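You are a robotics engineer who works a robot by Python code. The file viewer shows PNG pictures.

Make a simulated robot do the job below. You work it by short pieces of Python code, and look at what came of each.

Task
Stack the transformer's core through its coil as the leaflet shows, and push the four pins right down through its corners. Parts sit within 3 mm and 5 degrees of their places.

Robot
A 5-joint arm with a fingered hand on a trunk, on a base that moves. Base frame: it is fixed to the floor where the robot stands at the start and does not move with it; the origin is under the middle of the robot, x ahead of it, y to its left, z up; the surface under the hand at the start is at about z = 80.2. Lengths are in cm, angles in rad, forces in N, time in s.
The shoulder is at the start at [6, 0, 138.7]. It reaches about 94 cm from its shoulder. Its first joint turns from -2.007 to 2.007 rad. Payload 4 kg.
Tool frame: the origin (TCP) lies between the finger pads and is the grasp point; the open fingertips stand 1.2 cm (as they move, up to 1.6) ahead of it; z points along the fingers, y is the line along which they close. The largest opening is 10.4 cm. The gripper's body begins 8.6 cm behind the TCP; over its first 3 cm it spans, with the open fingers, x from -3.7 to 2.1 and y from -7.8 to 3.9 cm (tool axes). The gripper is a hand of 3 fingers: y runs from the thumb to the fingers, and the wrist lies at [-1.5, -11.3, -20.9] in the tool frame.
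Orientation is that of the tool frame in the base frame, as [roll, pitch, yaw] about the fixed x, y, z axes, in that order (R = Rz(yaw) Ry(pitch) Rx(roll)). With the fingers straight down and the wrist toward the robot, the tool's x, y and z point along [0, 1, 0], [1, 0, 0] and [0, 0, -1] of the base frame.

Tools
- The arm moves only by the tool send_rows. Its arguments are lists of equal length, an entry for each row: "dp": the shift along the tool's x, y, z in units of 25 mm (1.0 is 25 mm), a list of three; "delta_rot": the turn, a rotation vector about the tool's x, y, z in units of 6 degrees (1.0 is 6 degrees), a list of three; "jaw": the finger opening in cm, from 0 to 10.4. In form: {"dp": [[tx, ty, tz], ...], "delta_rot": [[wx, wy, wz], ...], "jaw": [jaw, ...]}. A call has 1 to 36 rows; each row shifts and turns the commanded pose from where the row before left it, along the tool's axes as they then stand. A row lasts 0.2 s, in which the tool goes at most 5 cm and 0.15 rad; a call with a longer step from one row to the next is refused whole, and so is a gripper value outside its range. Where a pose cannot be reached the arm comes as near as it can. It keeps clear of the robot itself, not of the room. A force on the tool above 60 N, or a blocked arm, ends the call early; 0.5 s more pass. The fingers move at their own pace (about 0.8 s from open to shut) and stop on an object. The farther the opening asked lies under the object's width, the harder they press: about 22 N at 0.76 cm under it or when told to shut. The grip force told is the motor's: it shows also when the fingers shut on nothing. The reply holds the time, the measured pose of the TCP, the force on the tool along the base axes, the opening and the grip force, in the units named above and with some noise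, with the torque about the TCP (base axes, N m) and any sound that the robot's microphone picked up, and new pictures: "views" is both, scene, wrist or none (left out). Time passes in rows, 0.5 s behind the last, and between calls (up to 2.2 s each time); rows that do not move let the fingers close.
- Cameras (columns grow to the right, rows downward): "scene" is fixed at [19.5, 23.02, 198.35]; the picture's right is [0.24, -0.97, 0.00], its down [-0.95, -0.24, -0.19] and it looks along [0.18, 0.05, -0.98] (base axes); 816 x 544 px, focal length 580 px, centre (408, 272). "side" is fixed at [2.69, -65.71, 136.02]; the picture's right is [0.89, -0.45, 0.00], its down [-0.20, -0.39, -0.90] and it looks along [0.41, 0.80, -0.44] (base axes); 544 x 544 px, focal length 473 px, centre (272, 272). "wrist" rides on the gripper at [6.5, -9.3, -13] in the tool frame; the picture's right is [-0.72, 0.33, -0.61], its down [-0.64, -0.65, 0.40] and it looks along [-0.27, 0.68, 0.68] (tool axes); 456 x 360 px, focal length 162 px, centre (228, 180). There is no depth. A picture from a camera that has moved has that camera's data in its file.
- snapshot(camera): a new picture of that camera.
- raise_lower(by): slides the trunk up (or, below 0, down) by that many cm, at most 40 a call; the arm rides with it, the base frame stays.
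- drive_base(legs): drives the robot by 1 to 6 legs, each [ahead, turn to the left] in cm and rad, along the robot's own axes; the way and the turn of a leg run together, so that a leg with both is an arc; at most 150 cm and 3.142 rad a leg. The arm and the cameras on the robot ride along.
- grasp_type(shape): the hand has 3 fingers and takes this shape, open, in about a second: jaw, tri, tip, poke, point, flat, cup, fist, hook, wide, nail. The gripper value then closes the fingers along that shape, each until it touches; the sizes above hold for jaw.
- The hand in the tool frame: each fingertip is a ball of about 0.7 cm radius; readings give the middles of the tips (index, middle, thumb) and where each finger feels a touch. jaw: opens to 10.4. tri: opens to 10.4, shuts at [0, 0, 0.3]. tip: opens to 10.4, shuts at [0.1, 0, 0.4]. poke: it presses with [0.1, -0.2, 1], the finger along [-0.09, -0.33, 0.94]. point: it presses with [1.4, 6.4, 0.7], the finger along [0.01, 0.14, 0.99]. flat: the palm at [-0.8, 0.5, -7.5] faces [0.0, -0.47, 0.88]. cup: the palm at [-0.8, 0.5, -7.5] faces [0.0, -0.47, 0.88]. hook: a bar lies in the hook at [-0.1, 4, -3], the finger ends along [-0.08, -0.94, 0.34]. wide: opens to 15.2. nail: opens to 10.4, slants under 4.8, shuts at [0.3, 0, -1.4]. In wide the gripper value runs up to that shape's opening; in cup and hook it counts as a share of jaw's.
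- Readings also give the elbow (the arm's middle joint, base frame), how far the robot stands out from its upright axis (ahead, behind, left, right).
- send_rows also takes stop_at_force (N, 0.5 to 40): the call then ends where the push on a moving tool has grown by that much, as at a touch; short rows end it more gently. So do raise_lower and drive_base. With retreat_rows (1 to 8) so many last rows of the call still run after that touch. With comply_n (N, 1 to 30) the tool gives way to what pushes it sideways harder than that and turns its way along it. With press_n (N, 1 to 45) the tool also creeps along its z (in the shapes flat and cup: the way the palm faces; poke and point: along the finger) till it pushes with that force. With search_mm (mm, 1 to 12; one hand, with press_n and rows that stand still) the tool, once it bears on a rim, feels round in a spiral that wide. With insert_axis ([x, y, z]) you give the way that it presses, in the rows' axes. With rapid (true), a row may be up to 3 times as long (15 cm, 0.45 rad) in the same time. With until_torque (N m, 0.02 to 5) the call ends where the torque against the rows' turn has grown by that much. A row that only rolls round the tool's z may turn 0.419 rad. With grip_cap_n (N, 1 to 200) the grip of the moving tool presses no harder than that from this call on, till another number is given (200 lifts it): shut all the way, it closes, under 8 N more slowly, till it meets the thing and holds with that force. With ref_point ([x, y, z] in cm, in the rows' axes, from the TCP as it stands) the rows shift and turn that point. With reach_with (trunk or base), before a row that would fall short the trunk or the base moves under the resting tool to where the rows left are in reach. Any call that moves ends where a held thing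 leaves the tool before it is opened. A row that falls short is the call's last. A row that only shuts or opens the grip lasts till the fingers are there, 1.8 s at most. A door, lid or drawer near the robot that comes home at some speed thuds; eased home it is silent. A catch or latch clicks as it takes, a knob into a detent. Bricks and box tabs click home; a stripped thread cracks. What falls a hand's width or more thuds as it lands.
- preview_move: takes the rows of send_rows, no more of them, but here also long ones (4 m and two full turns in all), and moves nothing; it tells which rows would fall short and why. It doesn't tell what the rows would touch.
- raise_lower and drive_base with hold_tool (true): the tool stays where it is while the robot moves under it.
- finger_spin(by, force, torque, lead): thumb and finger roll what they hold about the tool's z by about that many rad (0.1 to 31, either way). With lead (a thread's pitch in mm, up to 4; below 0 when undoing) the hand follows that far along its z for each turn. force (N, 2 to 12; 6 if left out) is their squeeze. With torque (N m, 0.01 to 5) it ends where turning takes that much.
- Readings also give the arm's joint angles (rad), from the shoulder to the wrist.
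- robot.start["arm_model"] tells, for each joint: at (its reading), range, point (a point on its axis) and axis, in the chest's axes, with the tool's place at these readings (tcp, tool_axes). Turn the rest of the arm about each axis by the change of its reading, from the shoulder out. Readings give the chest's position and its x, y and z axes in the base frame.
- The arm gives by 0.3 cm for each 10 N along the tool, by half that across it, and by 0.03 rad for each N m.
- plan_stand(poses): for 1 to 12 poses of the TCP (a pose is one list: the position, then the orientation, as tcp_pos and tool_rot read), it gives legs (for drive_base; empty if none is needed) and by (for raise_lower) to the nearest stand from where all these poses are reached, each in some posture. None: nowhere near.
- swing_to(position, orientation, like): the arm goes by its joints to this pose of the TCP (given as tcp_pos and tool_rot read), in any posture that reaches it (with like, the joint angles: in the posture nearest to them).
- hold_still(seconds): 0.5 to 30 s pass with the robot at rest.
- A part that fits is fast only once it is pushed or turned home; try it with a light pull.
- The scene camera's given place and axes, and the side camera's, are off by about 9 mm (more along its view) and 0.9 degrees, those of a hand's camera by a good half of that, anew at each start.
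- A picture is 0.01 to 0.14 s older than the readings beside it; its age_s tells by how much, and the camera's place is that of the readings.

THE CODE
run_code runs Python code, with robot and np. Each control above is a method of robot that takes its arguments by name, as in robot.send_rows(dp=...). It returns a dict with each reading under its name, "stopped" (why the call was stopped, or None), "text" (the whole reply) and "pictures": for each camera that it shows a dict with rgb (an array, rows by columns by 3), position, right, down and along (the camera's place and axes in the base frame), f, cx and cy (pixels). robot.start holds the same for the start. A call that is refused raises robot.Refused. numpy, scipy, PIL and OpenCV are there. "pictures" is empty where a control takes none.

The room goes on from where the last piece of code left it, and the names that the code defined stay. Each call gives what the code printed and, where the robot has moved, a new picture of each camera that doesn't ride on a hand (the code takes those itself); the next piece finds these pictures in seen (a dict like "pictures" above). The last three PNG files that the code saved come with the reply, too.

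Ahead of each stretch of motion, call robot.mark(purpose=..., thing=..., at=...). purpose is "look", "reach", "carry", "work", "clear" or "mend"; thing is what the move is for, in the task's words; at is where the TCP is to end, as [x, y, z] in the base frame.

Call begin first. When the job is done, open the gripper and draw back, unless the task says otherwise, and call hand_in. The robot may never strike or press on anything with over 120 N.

Request:
begin()

```text
The code runs in /workdir/runs/start0.
time: 0.0
tcp_pos: [56.36, 0.43, 101.85]
tool_rot: [-3.14, 0.01, 1.563]
wrist_force: [-0.3, 0.1, 0.3]
wrist_torque: [0.03, 0.0, 0.02]
opening: 10.36
grasp_force: 0.0
shape: jaw
fingertips: [[0.64, 5.77, 0.24], [-1.08, 5.9, 0.41], [0.03, -5.89, 0.16]]
joint angles: [0.019, 0.895, 0.0, 2.059, 0.0, -0.457, -0.016]
elbow: [34.65, -0.44, 156.84]
trunk travel left (down, up): [-90.0, 9.0]
robot x, y, heading: [-0.2, -0.04, -0.001]
stands out: [64.0, 28.6, 32.6, 32.6]
chest position: [0.04, 0.05, 138.65]
chest axes: [[1.0, 0.0, 0.0], [0.0, 1.0, -0.0001], [0.0, 0.0001, 1.0]]
at 0 s; pictures: scene, side
```

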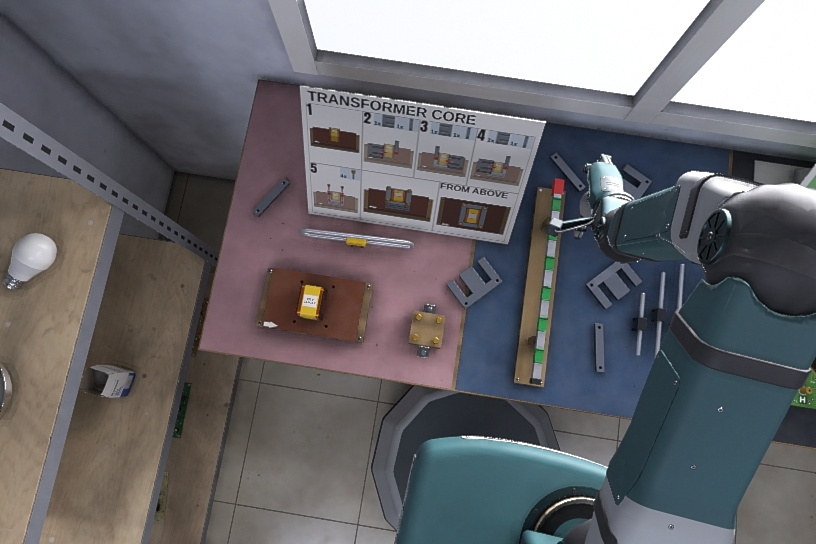

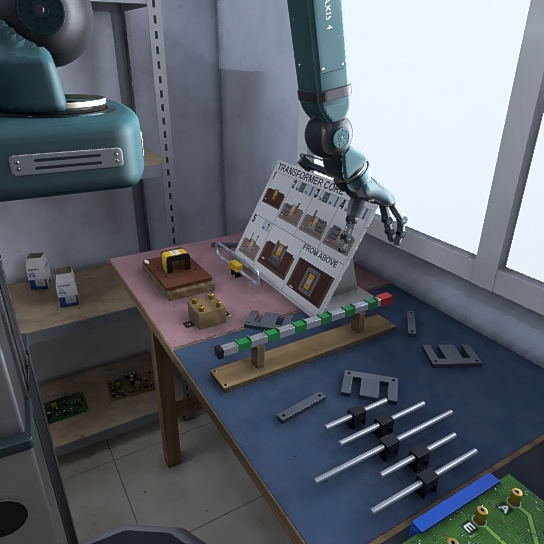

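```python
from PIL import Image
import cv2, os
print(robot.start.keys())
print(robot.start['arm_model'])
print(robot.start.get('text'))
P=robot.start['pictures']
for k,v in P.items():
    print(k,{a:(b if a!='rgb' else b.shape) for a,b in v.items()})
def crop(img,box,s,name):
    im=Image.fromarray(img).crop(box); im=im.resize((int(im.width*s),int(im.height*s)),Image.LANCZOS); im.save(name)
crop(P['scene']['rgb'],(290,75,560,255),5,'a.png')
crop(P['side']['rgb'],(220,150,400,330),6,'b.png')
w=robot.snapshot(camera='wrist')
print(w.keys())
Image.fromarray(w['pictures']['wrist']['rgb']).resize((912,720),Image.LANCZOS).save('c.png')
```

```text
dict_keys(['stopped', 'text', 'time', 'tcp_pos', 'tool_rot', 'wrist_force', 'wrist_torque', 'opening', 'grasp_force', 'shape', 'fingertips', 'joint angles', 'elbow', 'trunk travel left (down, up)', 'robot x, y, heading', 'stands out', 'chest position', 'chest axes', 'pictures', 'arm_model'])
{'at': [0.01972, 0.89448, 0.0, 2.05949, 0.0, -0.45815, -0.01606], 'range': [[-1.95477, 1.95477], [-0.31416, 2.70526], [0.0, 0.0], [0.03491, 2.56563], [0.0, 0.0], [-2.00713, 2.00713], [-3.00197, 3.00197]], 'point': [[5.99, -0.01, -9.99], [5.99, -0.01, 0.01], [13.93, -0.17, 6.38], [34.79, -0.58, 18.33], [40.58, -0.69, 7.88], [45.08, -0.78, -15.81], [49.29, -0.86, -21.4]], 'axis': [[0.0, 0.0001, -1.0], [0.0197, 0.9998, 0.0001], [0.0, 0.0, 0.0], [0.0197, 0.9998, 0.0001], [0.0, 0.0, 0.0], [0.0197, 0.9998, 0.0001], [0.6016, -0.0118, -0.7987]], 'slides': [False, False, False, False, False, False, False], 'tcp': [56.43, 0.45, -36.75], 'tool_axes': [[0.0068, 0.9999, -0.0096], [1.0, -0.0068, -0.0002], [-0.0002, -0.0096, -1.0]]}
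time: 0.0
tcp_pos: [56.36, 0.43, 101.85]
tool_rot: [-3.14, 0.01, 1.563]
wrist_force: [-0.3, 0.1, 0.3]
wrist_torque: [0.03, 0.0, 0.02]
opening: 10.36
grasp_force: 0.0
shape: jaw
fingertips: [[0.64, 5.77, 0.24], [-1.08, 5.9, 0.41], [0.03, -5.89, 0.16]]
joint angles: [0.019, 0.895, 0.0, 2.059, 0.0, -0.457, -0.016]
elbow: [34.65, -0.44, 156.84]
trunk travel left (down, up): [-90.0, 9.0]
robot x, y, heading: [-0.2, -0.04, -0.001]
stands out: [64.0, 28.6, 32.6, 32.6]
chest position: [0.04, 0.05, 138.65]
chest axes: [[1.0, 0.0, 0.0], [0.0, 1.0, -0.0001], [0.0, 0.0001, 1.0]]
scene {'position': array([ 19.5 ,  23.02, 198.35]), 'right': array([ 0.2445, -0.9697,  0.    ]), 'down': array([-0.952 , -0.24  , -0.1897]), 'along': array([ 0.184 ,  0.0464, -0.9818]), 'f': 580.3, 'cx': 408.0, 'cy': 272.0, 'age_s': 0.021, 'rgb': (544, 816, 3)}
wrist {'position': array([ 47.05,   7.22, 114.69]), 'right': array([ 0.3214, -0.7146,  0.6212]), 'down': array([-0.6585, -0.6402, -0.3957]), 'along': array([ 0.6805, -0.2818, -0.6764]), 'f': 161.7, 'cx': 228.0, 'cy': 180.0, 'age_s': 0.029, 'rgb': (360, 456, 3)}
side {'position': array([  2.69, -65.71, 136.02]), 'right': array([ 0.8923, -0.4514,  0.    ]), 'down': array([-0.1971, -0.3896, -0.8996]), 'along': array([ 0.4061,  0.8028, -0.4366]), 'f': 473.0, 'cx': 272.0, 'cy': 272.0, 'age_s': 0.025, 'rgb': (544, 544, 3)}
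dict_keys(['stopped', 'text', 'taken', 'pictures'])
at 0 s; pictures: a.png, b.png, c.png
```

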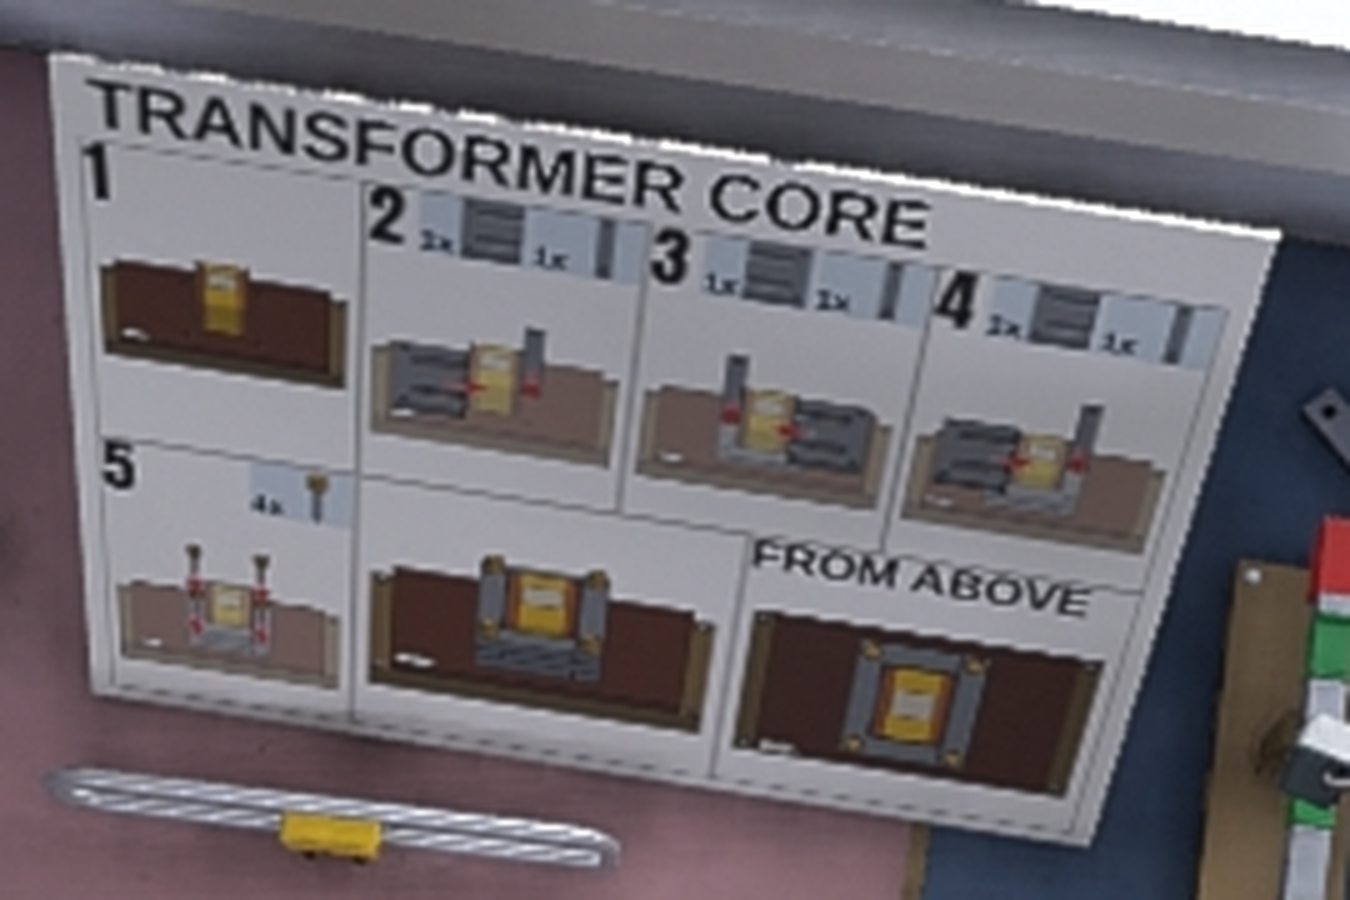

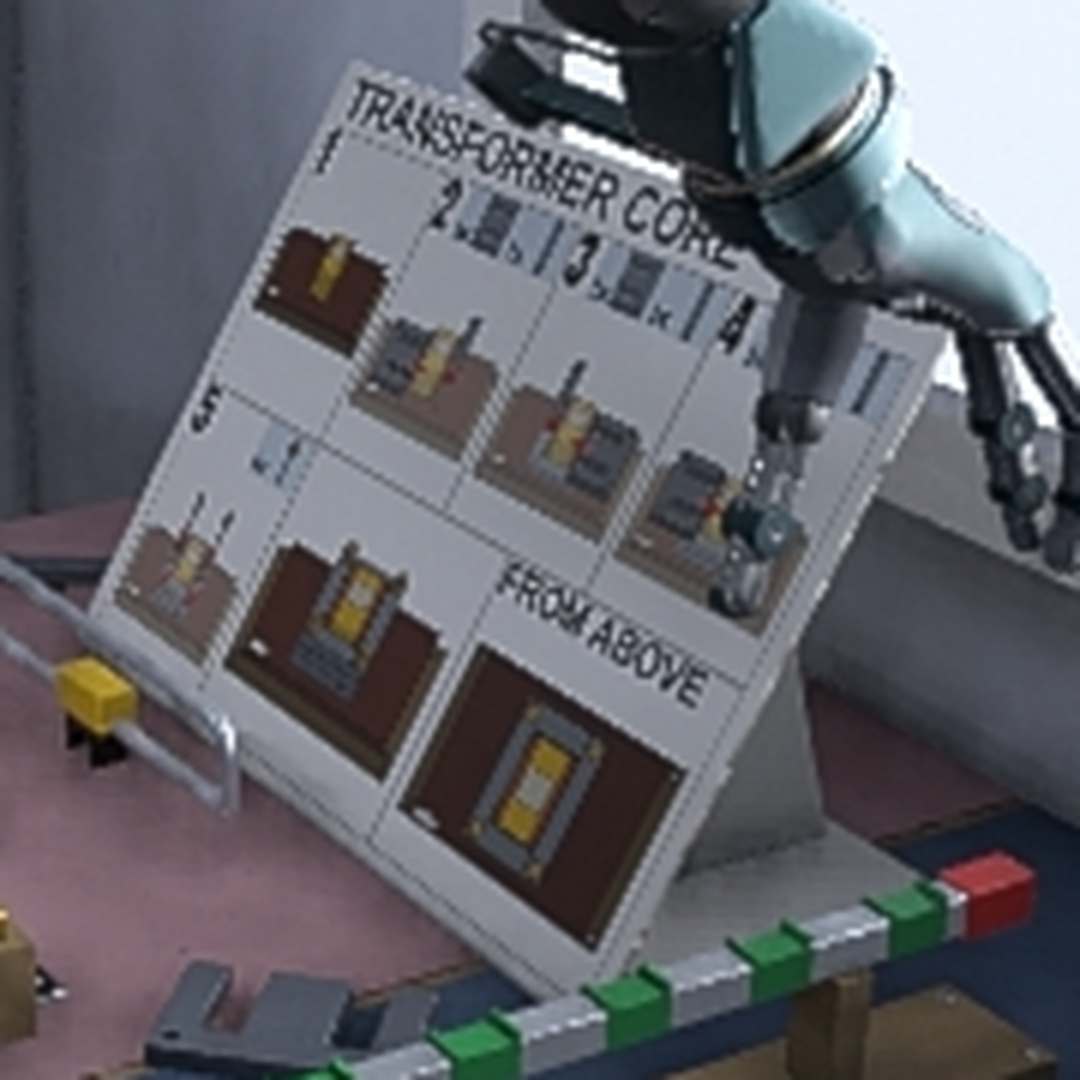

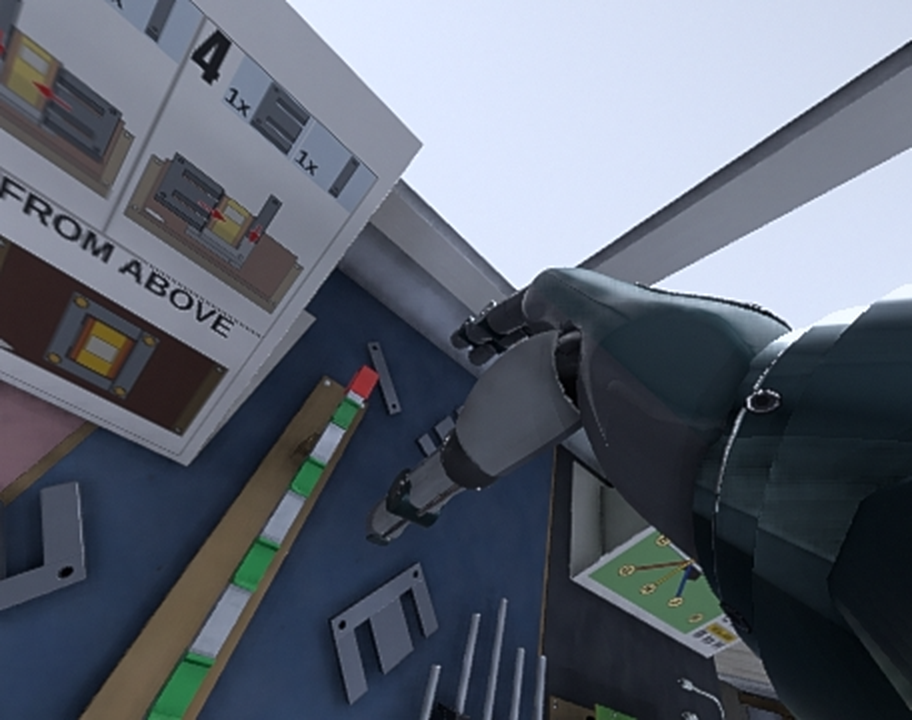

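```python
def snap(cam,n=8):
    acc=None
    for i in range(n):
        p=robot.snapshot(camera=cam)['pictures'][cam]
        acc=p['rgb'].astype(float) if acc is None else acc+p['rgb']
    q=dict(p); q['rgb']=np.clip(acc/n+0.5,0,255).astype(np.uint8); return q
S0=snap('scene',12); D0=snap('side',12); W0=snap('wrist',12)
crop(S0['rgb'],(240,215,460,375),6,'a.png')
crop(S0['rgb'],(430,140,720,400),4.5,'b.png')
crop(D0['rgb'],(120,225,300,345),7,'c.png')
```

```text
at 0 s; pictures: a.png, b.png, c.png
```

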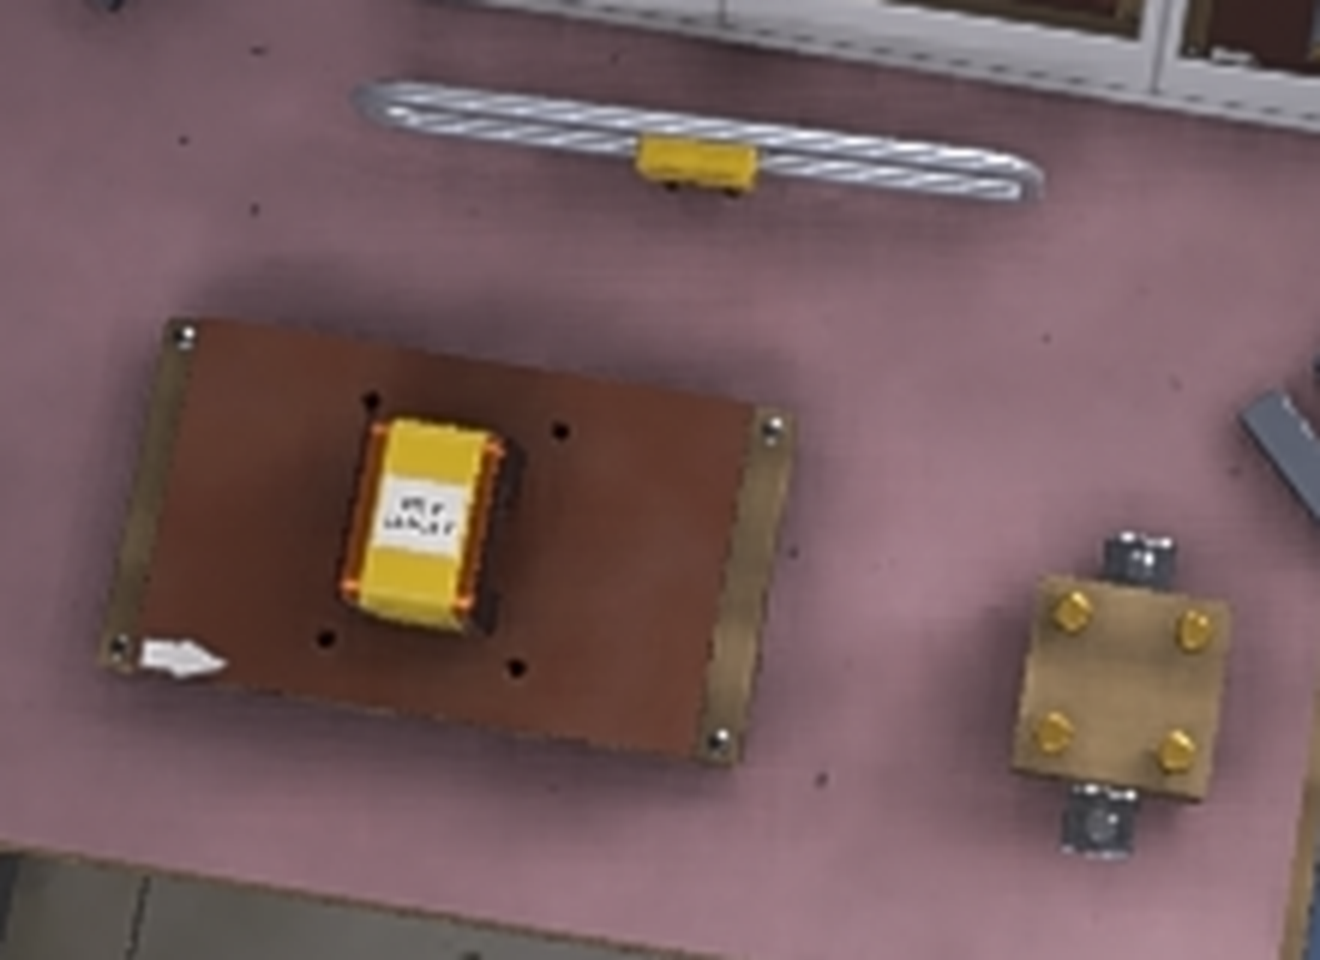

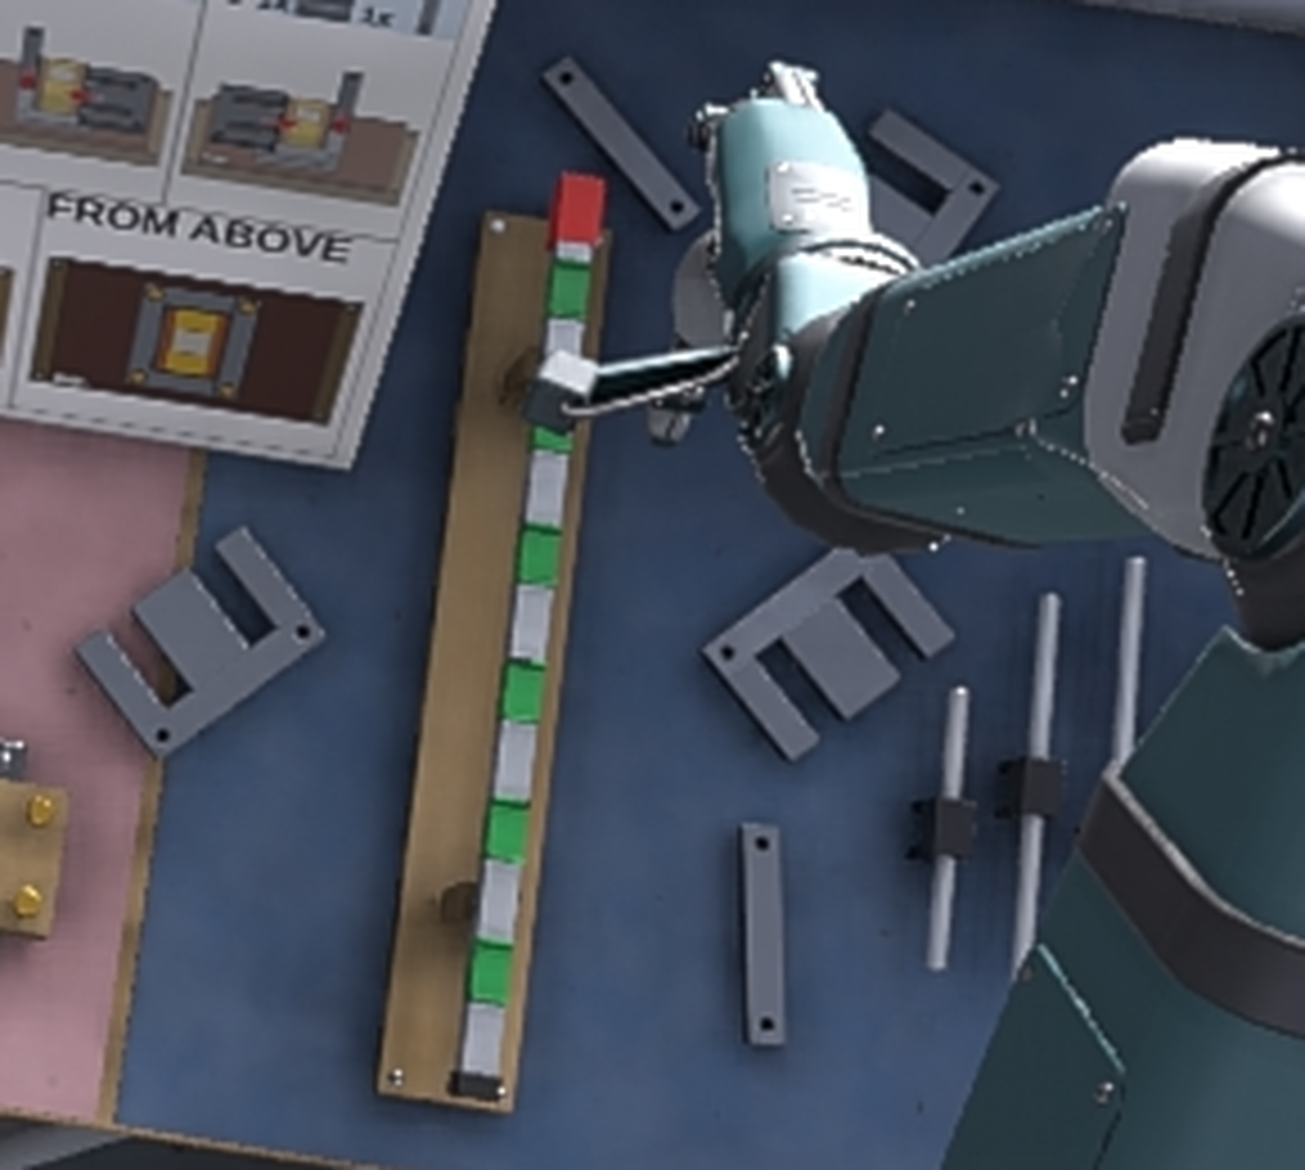

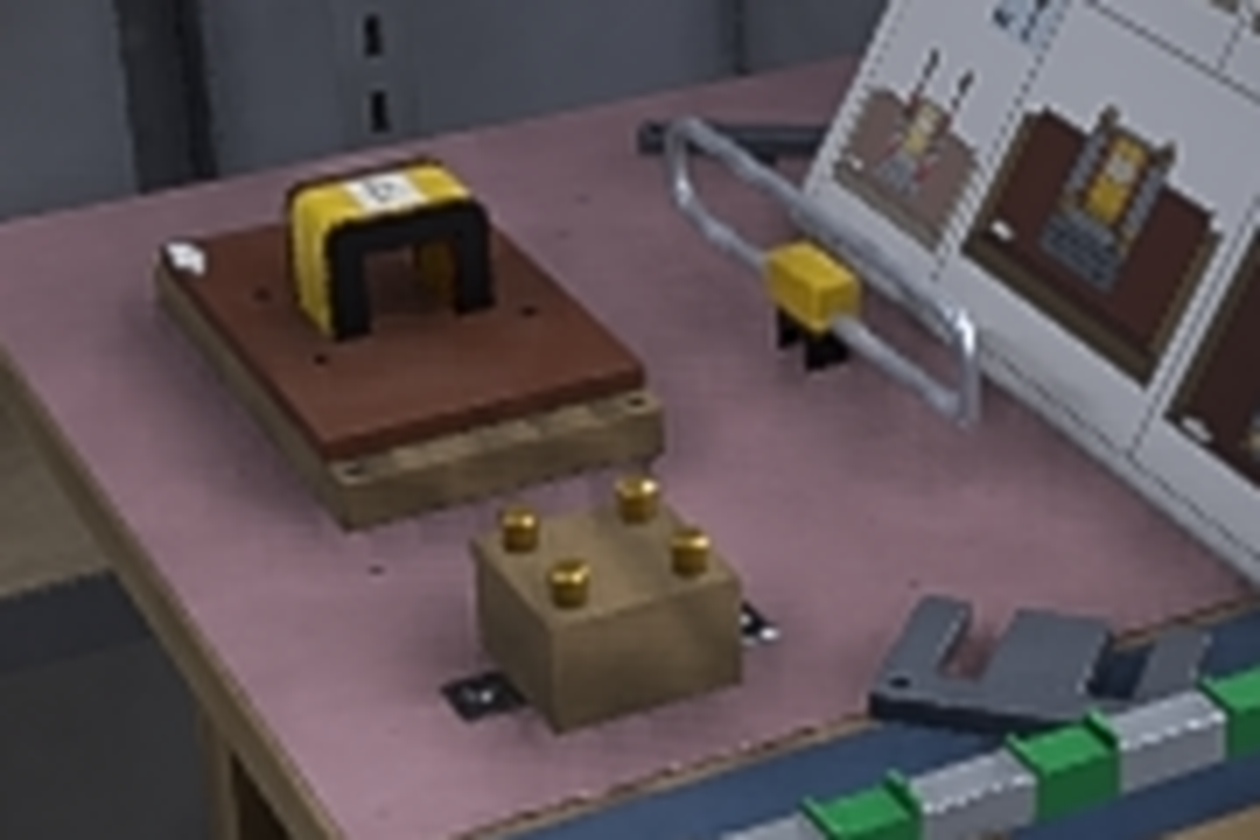

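```python
np.set_printoptions(precision=2,suppress=True,linewidth=160)
def ray(c,u,v):
    d=np.array(c['along'])+(u-c['cx'])/c['f']*np.array(c['right'])+(v-c['cy'])/c['f']*np.array(c['down']); return d/np.linalg.norm(d)
def onz(c,u,v,z):
    d=ray(c,u,v); p=np.array(c['position']); return p+d*(z-p[2])/d[2]
def proj(c,X):
    X=np.atleast_2d(X)-np.array(c['position']); z=X@np.array(c['along'])
    return np.stack([c['cx']+c['f']*(X@np.array(c['right']))/z,c['cy']+c['f']*(X@np.array(c['down']))/z],1)
def tri(obs):
    A=np.zeros((3,3));b=np.zeros(3)
    for c,u,v in obs:
        d=ray(c,u,v);M=np.eye(3)-np.outer(d,d);A+=M;b+=M@np.array(c['position'])
    X=np.linalg.solve(A,b); return X,[ (proj(c,X)[0]-[u,v]).round(1) for c,u,v in obs]
sa=lambda x,y:(240+x/6,215+y/6)
sb=lambda x,y:(430+x/4.5,140+y/4.5)
dc=lambda x,y:(120+x/7,225+y/7)
for n,a,b in [('h near-left',(325,638),(262,295)),('h near-right',(516,667),(321,358)),('h far-right',(560,431),(529,311)),('screw NR',(718,741),(352,470)),('screw FR',(772,429),(636,402)),('pin NL',(1052,732),(519,522)),('pin NR',(1177,750),(569,575)),('pin FL',(1072,610),(636,491)),('pin FR',(1193,629),(691,545)),('label',(420,517),(385,190)),('bracket',(1102,823),(484,695))]:
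    print(n,*tri([(S0,*sa(*a)),(D0,*dc(*b))]))
print('E1 hole',*tri([(S0,*sb(162,735)),(D0,*dc(899,682))]))
for n,a,b in [('E1',(162,735),(302,631)),('I2',(677,206),(566,78)),('I3',(767,1024),(762,843))]:
    p=onz(S0,*sb(*a),81);q=onz(S0,*sb(*b),81);print(n,p,q,np.linalg.norm(p-q),np.degrees(np.arctan2(*(q-p)[1::-1])))
for i in range(4):
    p=robot.snapshot(camera='wrist');print(p['pictures']['wrist']['position'],p['pictures']['wrist']['along'].tolist(),p['taken'])
print(p['text'])
crop(S0['rgb'],(0,0,816,544),1.8,'a.png')
crop(D0['rgb'],(0,0,544,544),2.2,'b.png')
crop(D0['rgb'],(230,290,500,440),5,'c.png')
```

```text
h near-left [26.18 47.94 83.03] [array([ 0.7, -1.5]), array([-1.2,  0.1])]
h near-right [26.73 41.53 83.12] [array([ 0.6, -1.2]), array([-1. ,  0.1])]
h far-right [34.76 42.26 82.93] [array([ 0.6, -1.2]), array([-1. ,  0.2])]
screw NR [25.93 34.54 82.13] [array([ 0.3, -0.6]), array([-0.5,  0. ])]
screw FR [36.58 35.53 81.82] [array([ 0.3, -0.5]), array([-0.5,  0.1])]
pin NL [28.63 23.84 84.77] [array([ 0. , -0.1]), array([-0.1, -0. ])]
pin NR [28.97 19.78 84.86] [array([-0.1,  0.2]), array([ 0.3, -0.1])]
pin FL [32.66 24.17 84.73] [array([ 0.1, -0.2]), array([-0.1, -0. ])]
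pin FR [33.03 20.18 84.66] [array([ 0. , -0.1]), array([-0.1, -0. ])]
label [30.44 45.08 87.57] [array([ 0.9, -1.7]), array([-1.4,  0.2])]
bracket [26.41 21.51 80.28] [array([-0.,  0.]), array([ 0., -0.])]
E1 hole [38.05 15.52 80.83] [array([-0.1,  0.2]), array([ 0.2, -0.1])]
E1 [38.08 15.51 81.  ] [44.3 10.4 81. ] 8.056557473648544 -39.41310975494737
I2 [68.49 -2.34 81.  ] [73.48  3.99 81.  ] 8.063694400414835 51.77154935867606
I3 [ 32.05 -13.43  81.  ] [ 39.9  -11.74  81.  ] 8.034301530155957 12.14907498517123
[ 47.05   7.22 114.69] [0.6805, -0.2818, -0.6764] 
[ 47.05   7.22 114.69] [0.6805, -0.2818, -0.6764] 
[ 47.05   7.22 114.69] [0.6805, -0.2818, -0.6764] 
[ 47.05   7.22 114.69] [0.6805, -0.2818, -0.6764] 
taken
at 0 s; pictures: a.png, b.png, c.png
```

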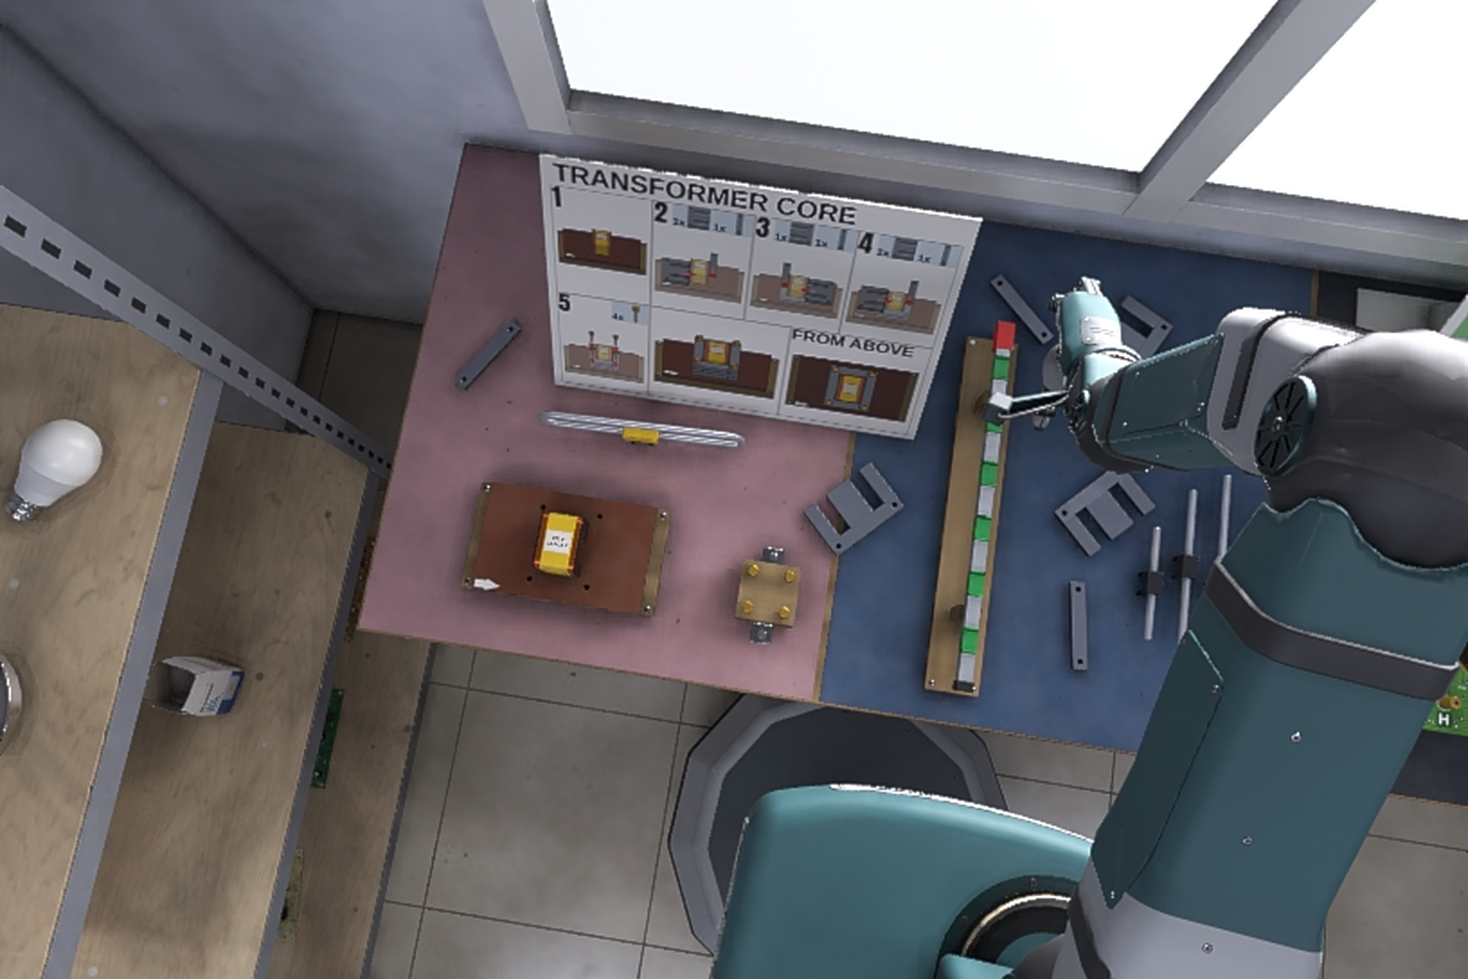

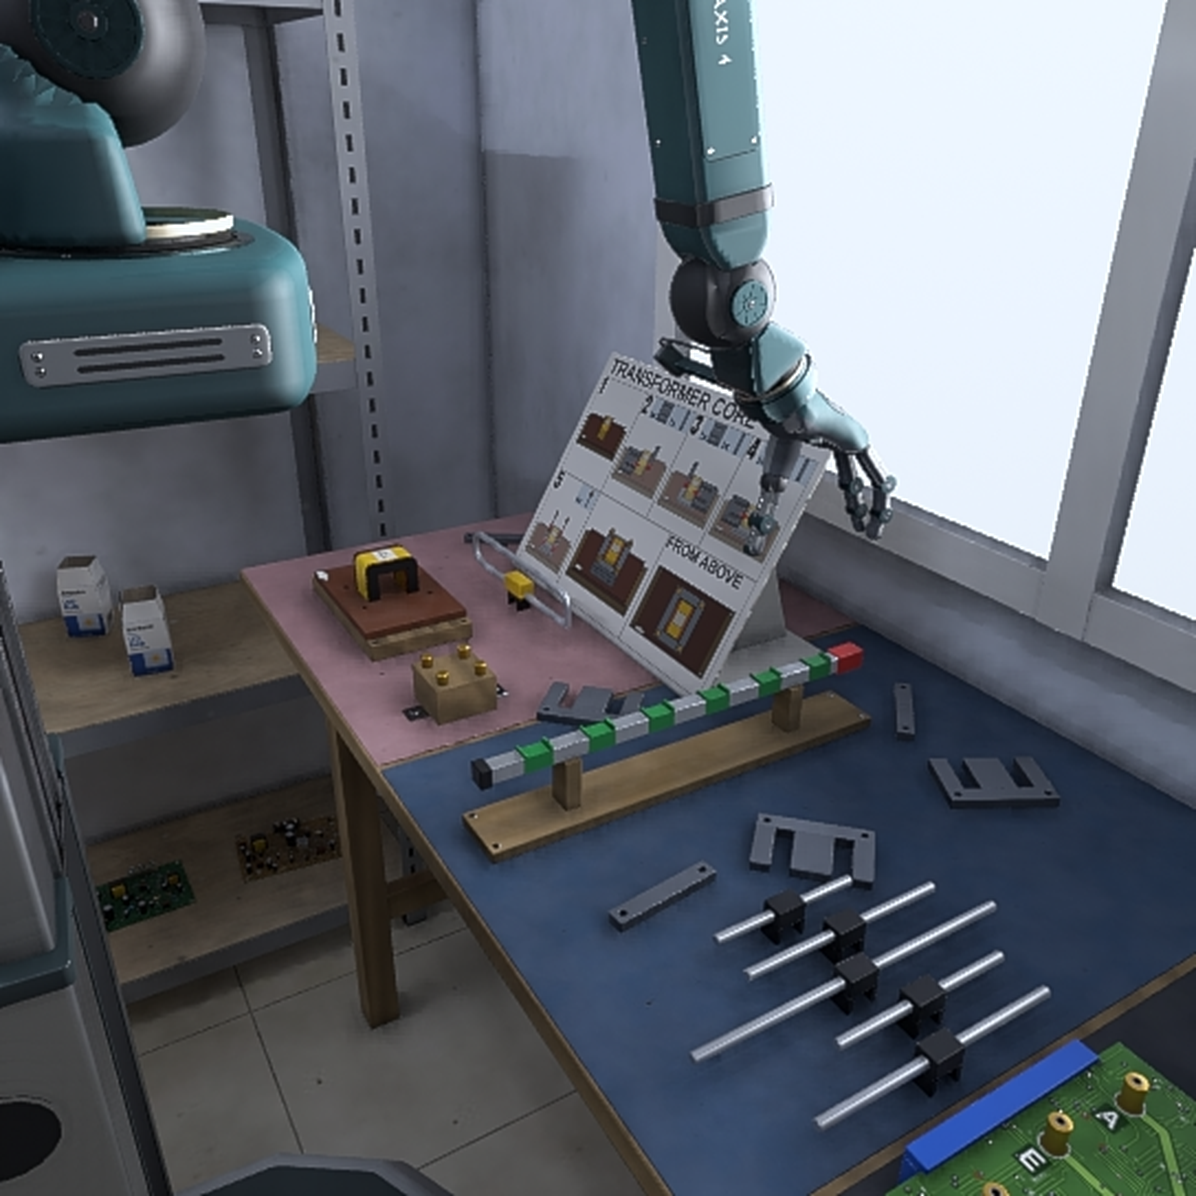

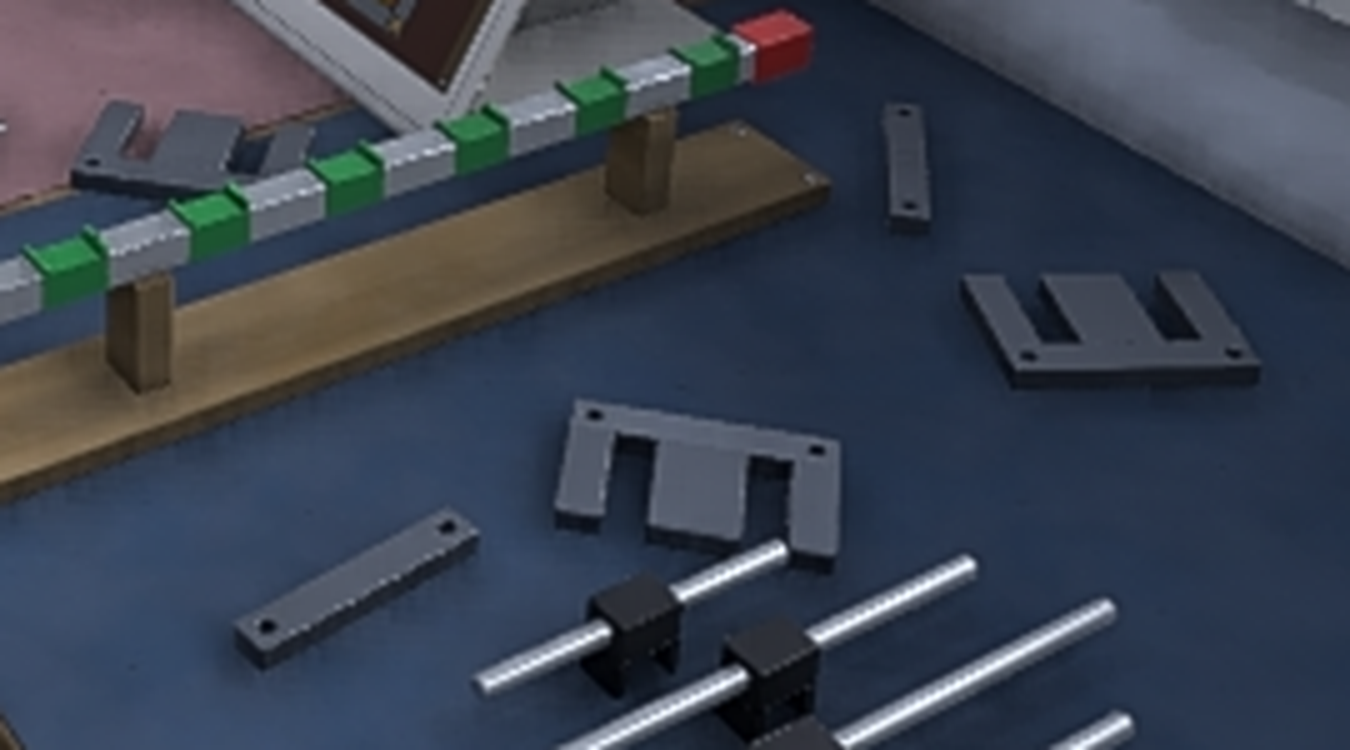

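```python
from scipy.spatial.transform import Rotation as Rot
from scipy.optimize import least_squares, brentq
from scipy import ndimage as ndi
AM=robot.start['arm_model']
def Rm(rpy): return Rot.from_euler('xyz',rpy).as_matrix()
def rpy(R): return Rot.from_matrix(R).as_euler('xyz')
def ortho(R):
    u,s,vt=np.linalg.svd(R); return u@vt
R0t=ortho(np.array(AM['tool_axes']).T); p0t=np.array(AM['tcp'])
JI=[0,1,3,5,6]
def fk(q):
    R=np.eye(3);t=np.zeros(3);pts=[]
    for i in JI:
        a=np.array(AM['axis'][i]);a=a/np.linalg.norm(a);c=np.array(AM['point'][i])
        pts.append(R@c+t)
        Ri=Rot.from_rotvec(a*(q[i]-AM['at'][i])).as_matrix()
        t=R@(c-Ri@c)+t;R=R@Ri
    return R@p0t+t,R@R0t,pts
Wt=R0t.T@(np.array(AM['point'][5])-p0t); At=R0t.T@np.array(AM['axis'][6]); print(Wt,At.tolist())
sf=lambda x,y:(x/1.8,y/1.8); df=lambda x,y:(x/2.2,y/2.2)
for n,a,b in [('leaf TL',(540,155),(612,353)),('leaf TR',(983,218),(831,446)),('leaf BR',(913,438),(693,697)),('leaf BL',(556,385),(515,556)),('table corner',(358,629),(241,571)),('red',(1004,331),(846,651)),('black',(965,686),(482,766)),('shelf mid post',(366,463),(378,668)),('box',(190,690),(142,600))]:
    print(n,*tri([(S0,*sf(*a)),(D0,*df(*b))]))
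print('leg',onz(D0,*df(372,1027),0),onz(D0,*df(398,1020),0))
for z in (0,10,15,20): print('low shelf',z,onz(S0,*sf(433,645),z),onz(S0,*sf(370,975),z),onz(D0,*df(130,1000),z),onz(D0,*df(345,925),z))
for z in (50,55,60,65): print('mid shelf',z,onz(S0,*sf(368,470),z),onz(S0,*sf(243,975),z),onz(D0,*df(62,735),z),onz(D0,*df(295,676),z))
for z in (100,105,110): print('top shelf',z,onz(S0,*sf(222,378),z),onz(S0,*sf(68,975),z),onz(D0,*df(355,368),z))
print('back edge',onz(S0,*sf(465,143),80.2),onz(S0,*sf(1315,268),80.2))
crop(D0['rgb'],(135,238,225,335),12,'a.png')
crop(D0['rgb'],(335,300,495,410),8,'b.png')
crop(W0['rgb'],(0,0,220,360),4,'c.png')
```

```text
[ -1.51 -11.34 -20.92] [-4.104386588792922e-05, 0.6017999882906561, 0.7986365020513188]
leaf TL [ 64.46  53.4  105.86] [array([ 1.3, -2.1]), array([-1.4,  0.4])]
leaf TR [ 67.71  11.18 105.32] [array([-2.6,  3. ]), array([ 2.8, -1.3])]
leaf BR [52.06 10.19 81.38] [array([-0.8,  1. ]), array([ 1.2, -0.4])]
leaf BL [49.04 51.59 81.13] [array([ 1.5, -2.6]), array([-2.1,  0.4])]
table corner [16.37 65.66 80.07] [array([ 1.2, -2.5]), array([-2. ,  0.1])]
red [65.22  3.49 86.67] [array([-0.6,  0.7]), array([ 0.8, -0.3])]
black [25.71 -0.06 87.72] [array([-0.5,  1. ]), array([ 1.2, -0.3])]
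shelf mid post [37.55 82.28 51.72] [array([-0.5,  0.9]), array([ 0.7, -0.1])]
box [ 4.21 87.01 69.28] [array([ 1.5, -3. ]), array([-2.3,  0. ])]
leg [24.73 59.09  0.  ] [28.91 58.56  0.  ]
low shelf 0 [13.97 80.07  0.  ] [-44.21  73.66   0.  ] [-9.74 82.78  0.  ] [26.71 83.84  0.  ]
low shelf 10 [14.24 77.19 10.  ] [-41.    71.11  10.  ] [-8.82 71.86 10.  ] [24.94 72.84 10.  ]
low shelf 15 [14.38 75.75 15.  ] [-39.4   69.83  15.  ] [-8.37 66.4  15.  ] [24.06 67.35 15.  ]
low shelf 20 [14.52 74.32 20.  ] [-37.79  68.55  20.  ] [-7.91 60.94 20.  ] [23.18 61.85 20.  ]
mid shelf 50 [37.11 82.32 50.  ] [-32.28  77.24  50.  ] [-9.67 86.94 50.  ] [25.1  88.91 50.  ]
mid shelf 55 [36.51 80.32 55.  ] [-30.53  75.41  55.  ] [-8.96 78.07 55.  ] [23.8  79.92 55.  ]
mid shelf 60 [35.92 78.33 60.  ] [-28.79  73.59  60.  ] [-8.24 69.19 60.  ] [22.5  70.93 60.  ]
mid shelf 65 [35.33 76.33 65.  ] [-27.04  71.76  65.  ] [-7.52 60.32 65.  ] [21.2  61.95 65.  ]
top shelf 100 [ 36.46  79.04 100.  ] [-18.59  73.9  100.  ] [ 39.26  85.19 100.  ]
top shelf 105 [ 35.59  76.2  105.  ] [-16.65  71.31 105.  ] [ 34.18  64.25 105.  ]
top shelf 110 [ 34.73  73.35 110.  ] [-14.72  68.73 110.  ] [ 29.11  43.3  110.  ]
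back edge [75.67 71.38 80.2 ] [ 84.99 -32.4   80.2 ]
at 0 s; pictures: a.png, b.png, c.png
```

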